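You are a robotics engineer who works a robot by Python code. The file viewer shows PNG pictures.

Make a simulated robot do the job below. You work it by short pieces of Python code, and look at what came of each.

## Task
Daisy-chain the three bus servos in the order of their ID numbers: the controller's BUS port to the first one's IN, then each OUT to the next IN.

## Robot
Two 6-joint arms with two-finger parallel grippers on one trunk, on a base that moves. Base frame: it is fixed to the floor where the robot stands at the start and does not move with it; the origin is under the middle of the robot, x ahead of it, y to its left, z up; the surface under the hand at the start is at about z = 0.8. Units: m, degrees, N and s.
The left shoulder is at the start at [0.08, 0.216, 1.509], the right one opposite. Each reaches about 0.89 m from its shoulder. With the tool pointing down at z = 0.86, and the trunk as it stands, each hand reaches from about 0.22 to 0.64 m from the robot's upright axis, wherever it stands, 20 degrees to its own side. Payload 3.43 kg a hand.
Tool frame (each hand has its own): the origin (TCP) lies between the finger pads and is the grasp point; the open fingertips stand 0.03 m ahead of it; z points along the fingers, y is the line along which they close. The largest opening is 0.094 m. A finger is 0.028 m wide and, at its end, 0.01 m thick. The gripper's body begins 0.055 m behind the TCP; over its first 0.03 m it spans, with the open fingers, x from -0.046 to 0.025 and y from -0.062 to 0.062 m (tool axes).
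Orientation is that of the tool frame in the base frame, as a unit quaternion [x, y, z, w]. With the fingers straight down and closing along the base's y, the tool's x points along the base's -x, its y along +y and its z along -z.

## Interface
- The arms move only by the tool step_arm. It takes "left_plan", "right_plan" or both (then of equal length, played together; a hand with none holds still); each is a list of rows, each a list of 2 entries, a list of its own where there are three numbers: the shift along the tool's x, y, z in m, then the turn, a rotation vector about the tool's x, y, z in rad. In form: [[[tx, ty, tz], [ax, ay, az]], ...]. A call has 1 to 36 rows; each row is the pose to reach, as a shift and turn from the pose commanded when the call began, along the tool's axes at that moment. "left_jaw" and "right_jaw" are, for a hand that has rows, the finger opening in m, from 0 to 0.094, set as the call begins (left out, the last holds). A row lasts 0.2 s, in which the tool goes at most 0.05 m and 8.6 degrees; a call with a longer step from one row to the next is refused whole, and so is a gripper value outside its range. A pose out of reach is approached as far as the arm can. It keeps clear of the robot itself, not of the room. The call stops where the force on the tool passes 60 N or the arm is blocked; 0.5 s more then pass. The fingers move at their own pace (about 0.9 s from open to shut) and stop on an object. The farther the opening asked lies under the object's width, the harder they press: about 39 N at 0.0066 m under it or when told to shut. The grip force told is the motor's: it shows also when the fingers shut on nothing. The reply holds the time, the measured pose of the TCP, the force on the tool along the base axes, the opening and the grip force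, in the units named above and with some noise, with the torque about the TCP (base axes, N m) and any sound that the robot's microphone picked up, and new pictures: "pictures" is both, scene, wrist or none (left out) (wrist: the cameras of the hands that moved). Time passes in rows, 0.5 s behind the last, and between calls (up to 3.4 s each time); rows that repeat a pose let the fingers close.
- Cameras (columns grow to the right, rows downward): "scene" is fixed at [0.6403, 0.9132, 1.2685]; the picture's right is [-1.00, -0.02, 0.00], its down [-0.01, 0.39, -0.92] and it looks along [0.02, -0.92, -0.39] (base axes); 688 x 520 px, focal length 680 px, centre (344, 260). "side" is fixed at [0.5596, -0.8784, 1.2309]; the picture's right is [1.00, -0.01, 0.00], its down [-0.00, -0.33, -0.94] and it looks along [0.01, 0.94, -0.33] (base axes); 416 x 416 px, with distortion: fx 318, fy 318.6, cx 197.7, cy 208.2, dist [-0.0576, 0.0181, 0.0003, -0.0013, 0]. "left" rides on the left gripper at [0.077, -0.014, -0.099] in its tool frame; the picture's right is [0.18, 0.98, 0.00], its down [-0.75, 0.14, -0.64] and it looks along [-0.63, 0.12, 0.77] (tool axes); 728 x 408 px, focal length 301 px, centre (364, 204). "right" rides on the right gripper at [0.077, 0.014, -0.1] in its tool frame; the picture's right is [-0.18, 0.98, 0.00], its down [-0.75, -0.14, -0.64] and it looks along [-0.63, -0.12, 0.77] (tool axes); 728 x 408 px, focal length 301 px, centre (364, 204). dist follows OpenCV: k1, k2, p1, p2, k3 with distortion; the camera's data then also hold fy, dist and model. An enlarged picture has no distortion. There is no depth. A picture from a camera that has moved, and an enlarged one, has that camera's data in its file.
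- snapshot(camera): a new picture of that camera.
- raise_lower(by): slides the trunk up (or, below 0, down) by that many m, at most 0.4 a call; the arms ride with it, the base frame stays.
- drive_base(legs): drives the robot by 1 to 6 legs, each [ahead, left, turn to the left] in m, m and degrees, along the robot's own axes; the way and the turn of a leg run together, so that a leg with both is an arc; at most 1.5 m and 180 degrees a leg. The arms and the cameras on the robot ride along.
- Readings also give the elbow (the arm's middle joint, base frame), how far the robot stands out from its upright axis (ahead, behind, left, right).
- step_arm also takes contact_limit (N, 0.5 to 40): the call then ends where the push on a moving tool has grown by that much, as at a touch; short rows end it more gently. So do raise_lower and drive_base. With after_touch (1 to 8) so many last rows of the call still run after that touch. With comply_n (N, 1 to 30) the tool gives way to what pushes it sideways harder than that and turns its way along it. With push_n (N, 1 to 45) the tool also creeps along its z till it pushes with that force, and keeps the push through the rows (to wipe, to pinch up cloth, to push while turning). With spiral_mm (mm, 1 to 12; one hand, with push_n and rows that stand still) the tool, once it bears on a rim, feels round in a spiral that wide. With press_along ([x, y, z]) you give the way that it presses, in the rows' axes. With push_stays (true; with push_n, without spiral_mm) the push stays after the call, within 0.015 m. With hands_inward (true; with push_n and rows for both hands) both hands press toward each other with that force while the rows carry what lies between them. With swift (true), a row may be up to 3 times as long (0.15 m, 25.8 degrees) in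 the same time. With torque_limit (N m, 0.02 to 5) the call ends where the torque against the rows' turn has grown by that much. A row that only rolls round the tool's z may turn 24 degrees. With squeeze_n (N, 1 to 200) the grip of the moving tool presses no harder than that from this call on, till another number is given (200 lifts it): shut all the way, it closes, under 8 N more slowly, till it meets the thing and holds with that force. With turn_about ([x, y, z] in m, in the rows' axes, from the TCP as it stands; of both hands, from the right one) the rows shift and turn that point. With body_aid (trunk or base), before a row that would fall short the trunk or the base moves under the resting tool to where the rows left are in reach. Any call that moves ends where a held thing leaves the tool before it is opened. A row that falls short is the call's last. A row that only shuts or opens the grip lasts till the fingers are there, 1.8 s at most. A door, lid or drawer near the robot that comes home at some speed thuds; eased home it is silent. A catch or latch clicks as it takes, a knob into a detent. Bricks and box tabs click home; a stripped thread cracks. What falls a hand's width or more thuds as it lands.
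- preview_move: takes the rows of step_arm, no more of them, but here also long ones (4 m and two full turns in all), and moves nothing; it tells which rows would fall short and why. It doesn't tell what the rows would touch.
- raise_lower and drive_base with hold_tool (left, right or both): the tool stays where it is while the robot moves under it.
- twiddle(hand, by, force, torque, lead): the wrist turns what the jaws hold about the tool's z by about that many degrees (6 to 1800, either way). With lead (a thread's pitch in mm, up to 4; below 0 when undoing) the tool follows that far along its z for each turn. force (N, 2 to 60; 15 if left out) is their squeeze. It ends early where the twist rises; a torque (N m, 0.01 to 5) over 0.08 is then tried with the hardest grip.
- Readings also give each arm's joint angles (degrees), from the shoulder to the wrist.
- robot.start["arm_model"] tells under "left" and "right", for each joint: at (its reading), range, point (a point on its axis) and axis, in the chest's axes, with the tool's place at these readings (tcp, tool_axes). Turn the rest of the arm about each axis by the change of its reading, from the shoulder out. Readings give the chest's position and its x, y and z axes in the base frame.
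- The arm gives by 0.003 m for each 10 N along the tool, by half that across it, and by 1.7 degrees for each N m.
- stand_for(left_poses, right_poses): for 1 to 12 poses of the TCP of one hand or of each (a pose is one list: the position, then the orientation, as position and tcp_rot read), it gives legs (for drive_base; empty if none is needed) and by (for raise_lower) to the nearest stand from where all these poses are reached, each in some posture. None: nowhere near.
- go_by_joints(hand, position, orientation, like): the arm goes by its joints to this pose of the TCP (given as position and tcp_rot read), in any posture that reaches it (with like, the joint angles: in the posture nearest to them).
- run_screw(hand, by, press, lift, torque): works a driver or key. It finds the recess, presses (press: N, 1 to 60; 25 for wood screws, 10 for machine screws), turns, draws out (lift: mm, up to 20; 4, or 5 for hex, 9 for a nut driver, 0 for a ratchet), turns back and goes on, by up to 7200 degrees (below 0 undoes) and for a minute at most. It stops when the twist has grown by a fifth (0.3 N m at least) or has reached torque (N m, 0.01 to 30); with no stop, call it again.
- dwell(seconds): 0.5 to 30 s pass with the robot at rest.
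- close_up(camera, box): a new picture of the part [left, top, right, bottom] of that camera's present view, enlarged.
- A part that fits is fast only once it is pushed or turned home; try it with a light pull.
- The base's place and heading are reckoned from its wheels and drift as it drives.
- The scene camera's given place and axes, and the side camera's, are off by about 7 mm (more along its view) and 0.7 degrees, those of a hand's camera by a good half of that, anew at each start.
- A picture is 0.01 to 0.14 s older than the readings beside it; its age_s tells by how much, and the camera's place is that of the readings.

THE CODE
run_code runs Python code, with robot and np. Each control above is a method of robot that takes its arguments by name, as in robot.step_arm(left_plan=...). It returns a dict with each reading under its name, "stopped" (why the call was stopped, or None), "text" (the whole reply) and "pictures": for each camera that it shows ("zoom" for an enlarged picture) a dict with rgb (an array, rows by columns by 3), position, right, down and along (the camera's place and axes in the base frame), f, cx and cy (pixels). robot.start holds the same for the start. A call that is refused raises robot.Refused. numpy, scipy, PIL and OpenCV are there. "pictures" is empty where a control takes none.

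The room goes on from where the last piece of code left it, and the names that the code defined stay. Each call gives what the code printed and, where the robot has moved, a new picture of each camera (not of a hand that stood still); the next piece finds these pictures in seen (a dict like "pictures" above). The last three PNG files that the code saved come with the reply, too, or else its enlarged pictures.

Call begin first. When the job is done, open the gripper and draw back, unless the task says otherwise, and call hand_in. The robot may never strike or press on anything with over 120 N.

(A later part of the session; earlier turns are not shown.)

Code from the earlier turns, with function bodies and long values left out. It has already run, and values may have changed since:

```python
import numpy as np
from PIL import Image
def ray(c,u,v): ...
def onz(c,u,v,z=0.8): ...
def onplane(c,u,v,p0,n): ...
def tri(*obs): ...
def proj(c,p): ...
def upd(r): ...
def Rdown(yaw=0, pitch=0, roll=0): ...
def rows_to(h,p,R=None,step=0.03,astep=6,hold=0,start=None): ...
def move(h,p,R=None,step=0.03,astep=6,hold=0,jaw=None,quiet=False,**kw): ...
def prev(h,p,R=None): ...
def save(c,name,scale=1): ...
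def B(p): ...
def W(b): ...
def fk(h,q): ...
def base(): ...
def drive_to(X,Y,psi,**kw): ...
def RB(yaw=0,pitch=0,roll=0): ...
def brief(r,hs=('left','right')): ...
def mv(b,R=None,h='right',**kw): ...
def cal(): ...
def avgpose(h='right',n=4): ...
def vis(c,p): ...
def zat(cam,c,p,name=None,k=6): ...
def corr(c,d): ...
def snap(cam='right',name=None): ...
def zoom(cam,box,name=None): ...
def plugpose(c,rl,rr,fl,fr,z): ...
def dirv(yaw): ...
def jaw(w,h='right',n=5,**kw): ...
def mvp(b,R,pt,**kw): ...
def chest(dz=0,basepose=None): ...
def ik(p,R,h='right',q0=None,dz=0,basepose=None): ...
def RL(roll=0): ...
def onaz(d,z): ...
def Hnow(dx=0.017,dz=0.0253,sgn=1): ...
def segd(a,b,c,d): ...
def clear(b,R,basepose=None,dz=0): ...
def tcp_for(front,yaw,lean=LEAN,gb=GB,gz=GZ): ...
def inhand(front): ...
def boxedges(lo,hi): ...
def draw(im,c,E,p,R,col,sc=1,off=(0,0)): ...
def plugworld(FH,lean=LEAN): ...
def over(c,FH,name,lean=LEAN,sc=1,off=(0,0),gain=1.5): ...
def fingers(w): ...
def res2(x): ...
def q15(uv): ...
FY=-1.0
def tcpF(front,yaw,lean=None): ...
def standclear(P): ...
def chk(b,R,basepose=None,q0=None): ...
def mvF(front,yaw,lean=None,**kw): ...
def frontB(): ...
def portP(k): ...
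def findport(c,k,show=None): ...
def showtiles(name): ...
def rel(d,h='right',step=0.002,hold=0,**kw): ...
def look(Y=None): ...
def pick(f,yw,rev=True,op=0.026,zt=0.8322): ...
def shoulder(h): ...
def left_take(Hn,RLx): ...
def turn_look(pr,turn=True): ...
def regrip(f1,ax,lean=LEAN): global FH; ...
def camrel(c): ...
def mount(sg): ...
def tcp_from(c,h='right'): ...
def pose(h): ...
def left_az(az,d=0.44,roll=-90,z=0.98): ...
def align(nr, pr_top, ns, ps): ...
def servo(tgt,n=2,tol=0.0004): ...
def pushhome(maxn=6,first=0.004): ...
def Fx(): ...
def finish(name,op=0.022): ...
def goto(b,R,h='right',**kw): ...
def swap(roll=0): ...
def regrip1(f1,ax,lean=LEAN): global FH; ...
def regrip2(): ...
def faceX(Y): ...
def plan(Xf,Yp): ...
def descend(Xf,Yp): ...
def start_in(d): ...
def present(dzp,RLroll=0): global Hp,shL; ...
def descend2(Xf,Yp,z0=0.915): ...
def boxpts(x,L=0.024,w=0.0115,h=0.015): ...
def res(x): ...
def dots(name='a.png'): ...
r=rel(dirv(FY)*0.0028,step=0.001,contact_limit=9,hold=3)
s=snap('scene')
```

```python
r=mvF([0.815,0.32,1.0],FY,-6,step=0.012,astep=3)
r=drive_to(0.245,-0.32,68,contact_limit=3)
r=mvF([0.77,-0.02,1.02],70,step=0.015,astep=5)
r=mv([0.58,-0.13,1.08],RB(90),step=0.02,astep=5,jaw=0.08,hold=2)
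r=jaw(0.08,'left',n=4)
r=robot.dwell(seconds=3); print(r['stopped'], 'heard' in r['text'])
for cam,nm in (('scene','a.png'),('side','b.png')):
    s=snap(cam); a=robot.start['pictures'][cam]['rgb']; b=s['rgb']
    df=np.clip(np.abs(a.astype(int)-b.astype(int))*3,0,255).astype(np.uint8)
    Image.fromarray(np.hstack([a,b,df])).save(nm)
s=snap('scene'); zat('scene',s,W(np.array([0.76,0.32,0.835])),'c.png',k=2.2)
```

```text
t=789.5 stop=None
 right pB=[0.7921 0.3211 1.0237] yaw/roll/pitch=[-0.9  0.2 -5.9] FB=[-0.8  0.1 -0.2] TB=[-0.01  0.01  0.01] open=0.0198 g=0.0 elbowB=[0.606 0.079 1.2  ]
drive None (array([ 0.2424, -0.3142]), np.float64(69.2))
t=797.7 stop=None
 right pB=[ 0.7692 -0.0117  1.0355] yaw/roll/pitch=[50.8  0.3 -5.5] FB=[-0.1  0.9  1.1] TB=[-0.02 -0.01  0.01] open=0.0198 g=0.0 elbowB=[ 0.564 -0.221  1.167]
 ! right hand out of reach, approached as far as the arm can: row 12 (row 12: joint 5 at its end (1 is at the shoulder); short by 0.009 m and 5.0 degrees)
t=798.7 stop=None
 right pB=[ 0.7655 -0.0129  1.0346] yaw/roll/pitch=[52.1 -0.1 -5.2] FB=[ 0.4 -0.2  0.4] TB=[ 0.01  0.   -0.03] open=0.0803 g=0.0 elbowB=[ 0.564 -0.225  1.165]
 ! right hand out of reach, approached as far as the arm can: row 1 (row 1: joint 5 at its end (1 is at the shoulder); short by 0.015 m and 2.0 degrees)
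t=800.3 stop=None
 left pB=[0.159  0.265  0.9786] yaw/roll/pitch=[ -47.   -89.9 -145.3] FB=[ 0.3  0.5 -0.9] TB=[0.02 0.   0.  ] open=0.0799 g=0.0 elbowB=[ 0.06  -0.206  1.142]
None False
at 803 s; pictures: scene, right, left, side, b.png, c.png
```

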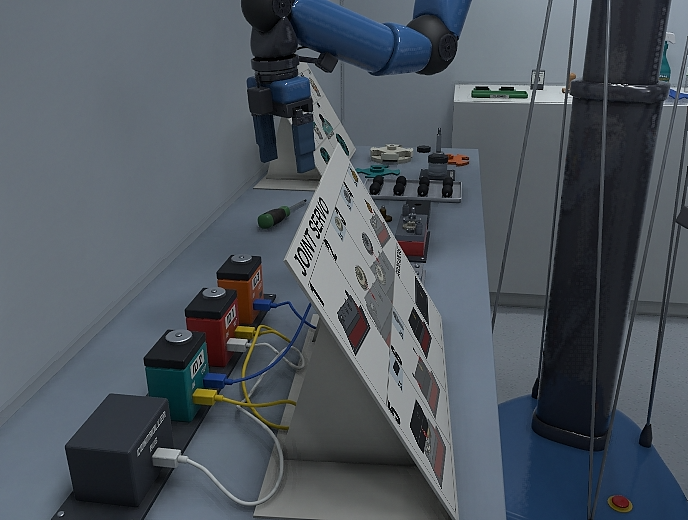

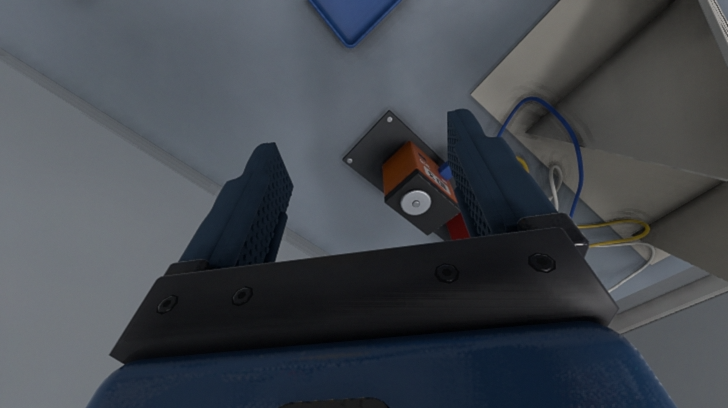

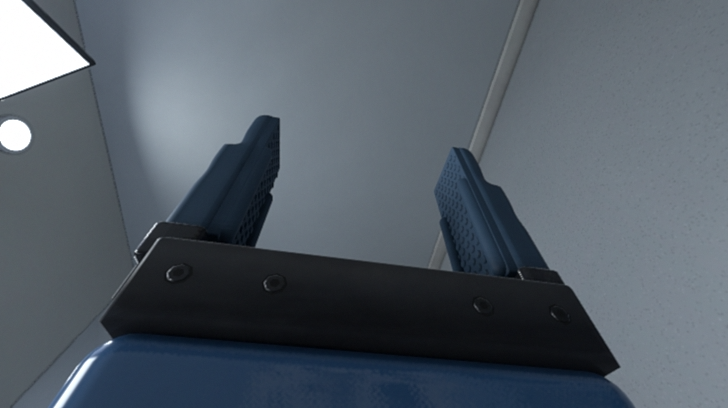

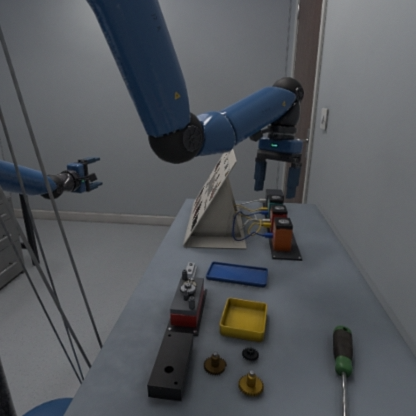

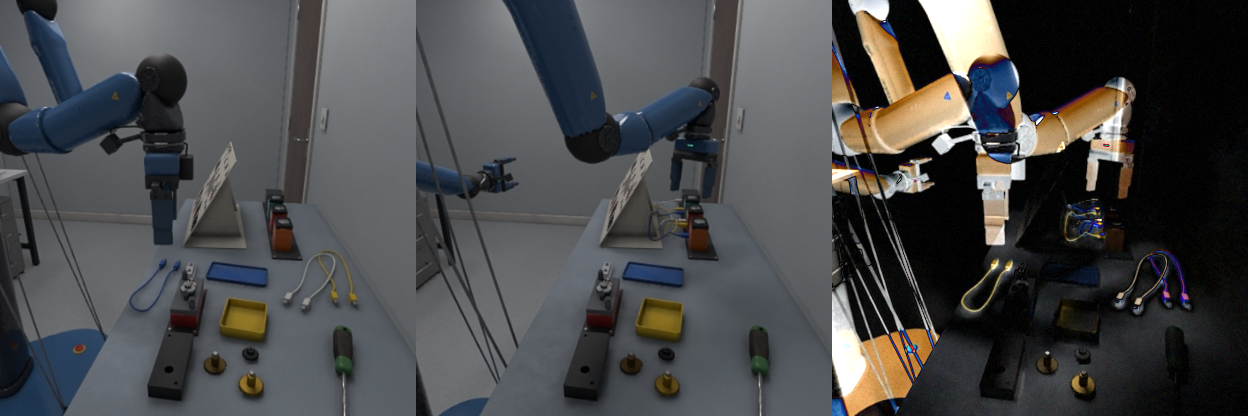

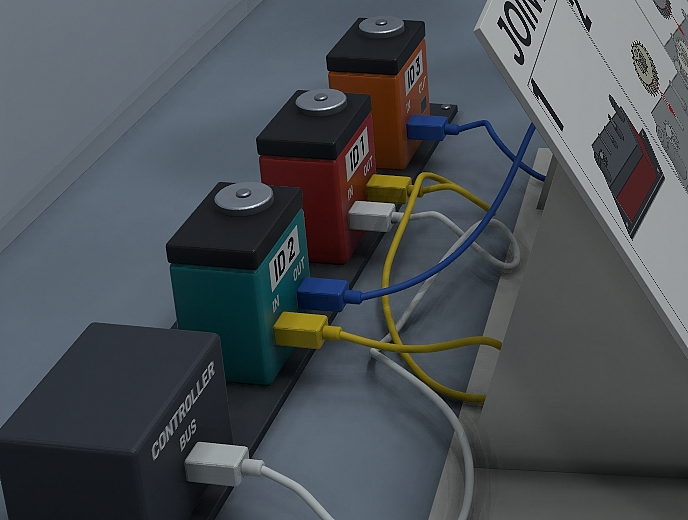

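```python
r=mv([0.745,-0.05,0.99],RB(70,-6),step=0.012,astep=4)
r=mv([0.60,-0.16,0.99],RB(110,0),step=0.015,astep=4,hold=2)
s=snap('scene'); a=robot.start['pictures']['scene']['rgb']; b=s['rgb']
df=np.clip(np.abs(a.astype(int)-b.astype(int))*3,0,255).astype(np.uint8)
Image.fromarray(np.hstack([a,df])).save('a.png')
```

```text
t=805.0 stop=None
 right pB=[ 0.7442 -0.0525  0.9896] yaw/roll/pitch=[69.9 -0.1 -5.9] FB=[-0.2 -0.1  0.9] TB=[-0.03 -0.01 -0.01] open=0.0803 g=0.1 elbowB=[ 0.532 -0.261  1.152]
t=808.3 stop=None
 right pB=[ 0.5971 -0.1562  0.9909] yaw/roll/pitch=[109.8   0.   -0. ] FB=[ 0.1 -0.4 -0.8] TB=[ 0.04 -0.01 -0.02] open=0.0803 g=0.0 elbowB=[ 0.399 -0.407  1.16 ]
at 808 s; pictures: scene, right, side, a.png
```

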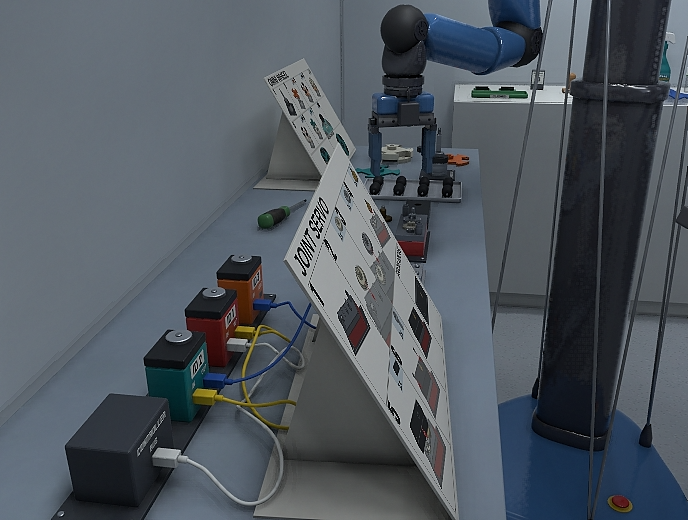

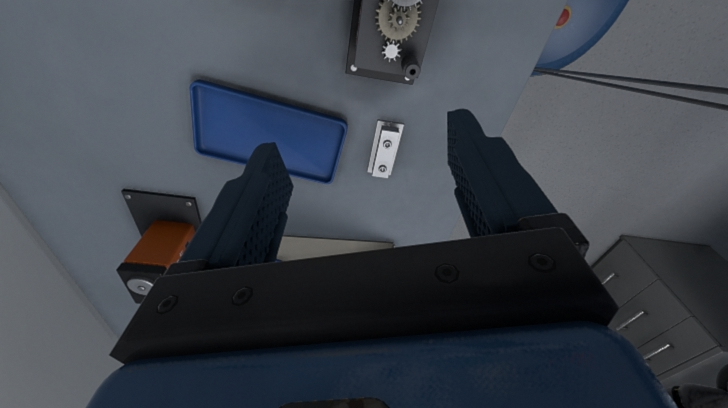

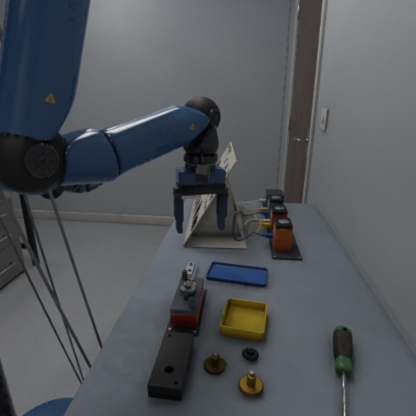

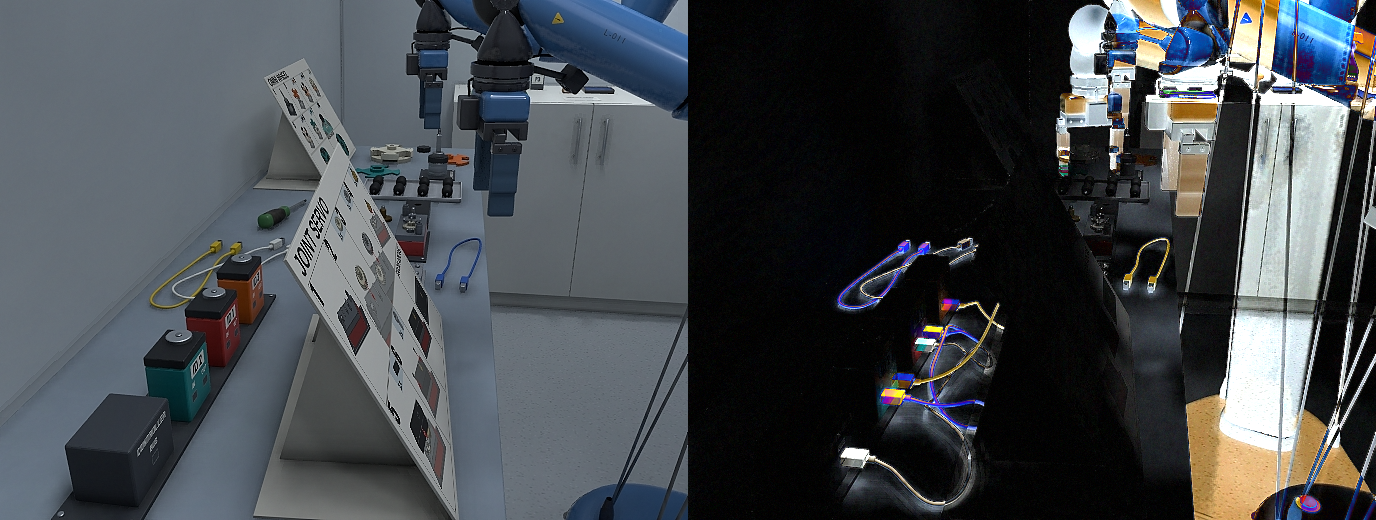

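Request:
hand_in()

```text
Handed in.
```

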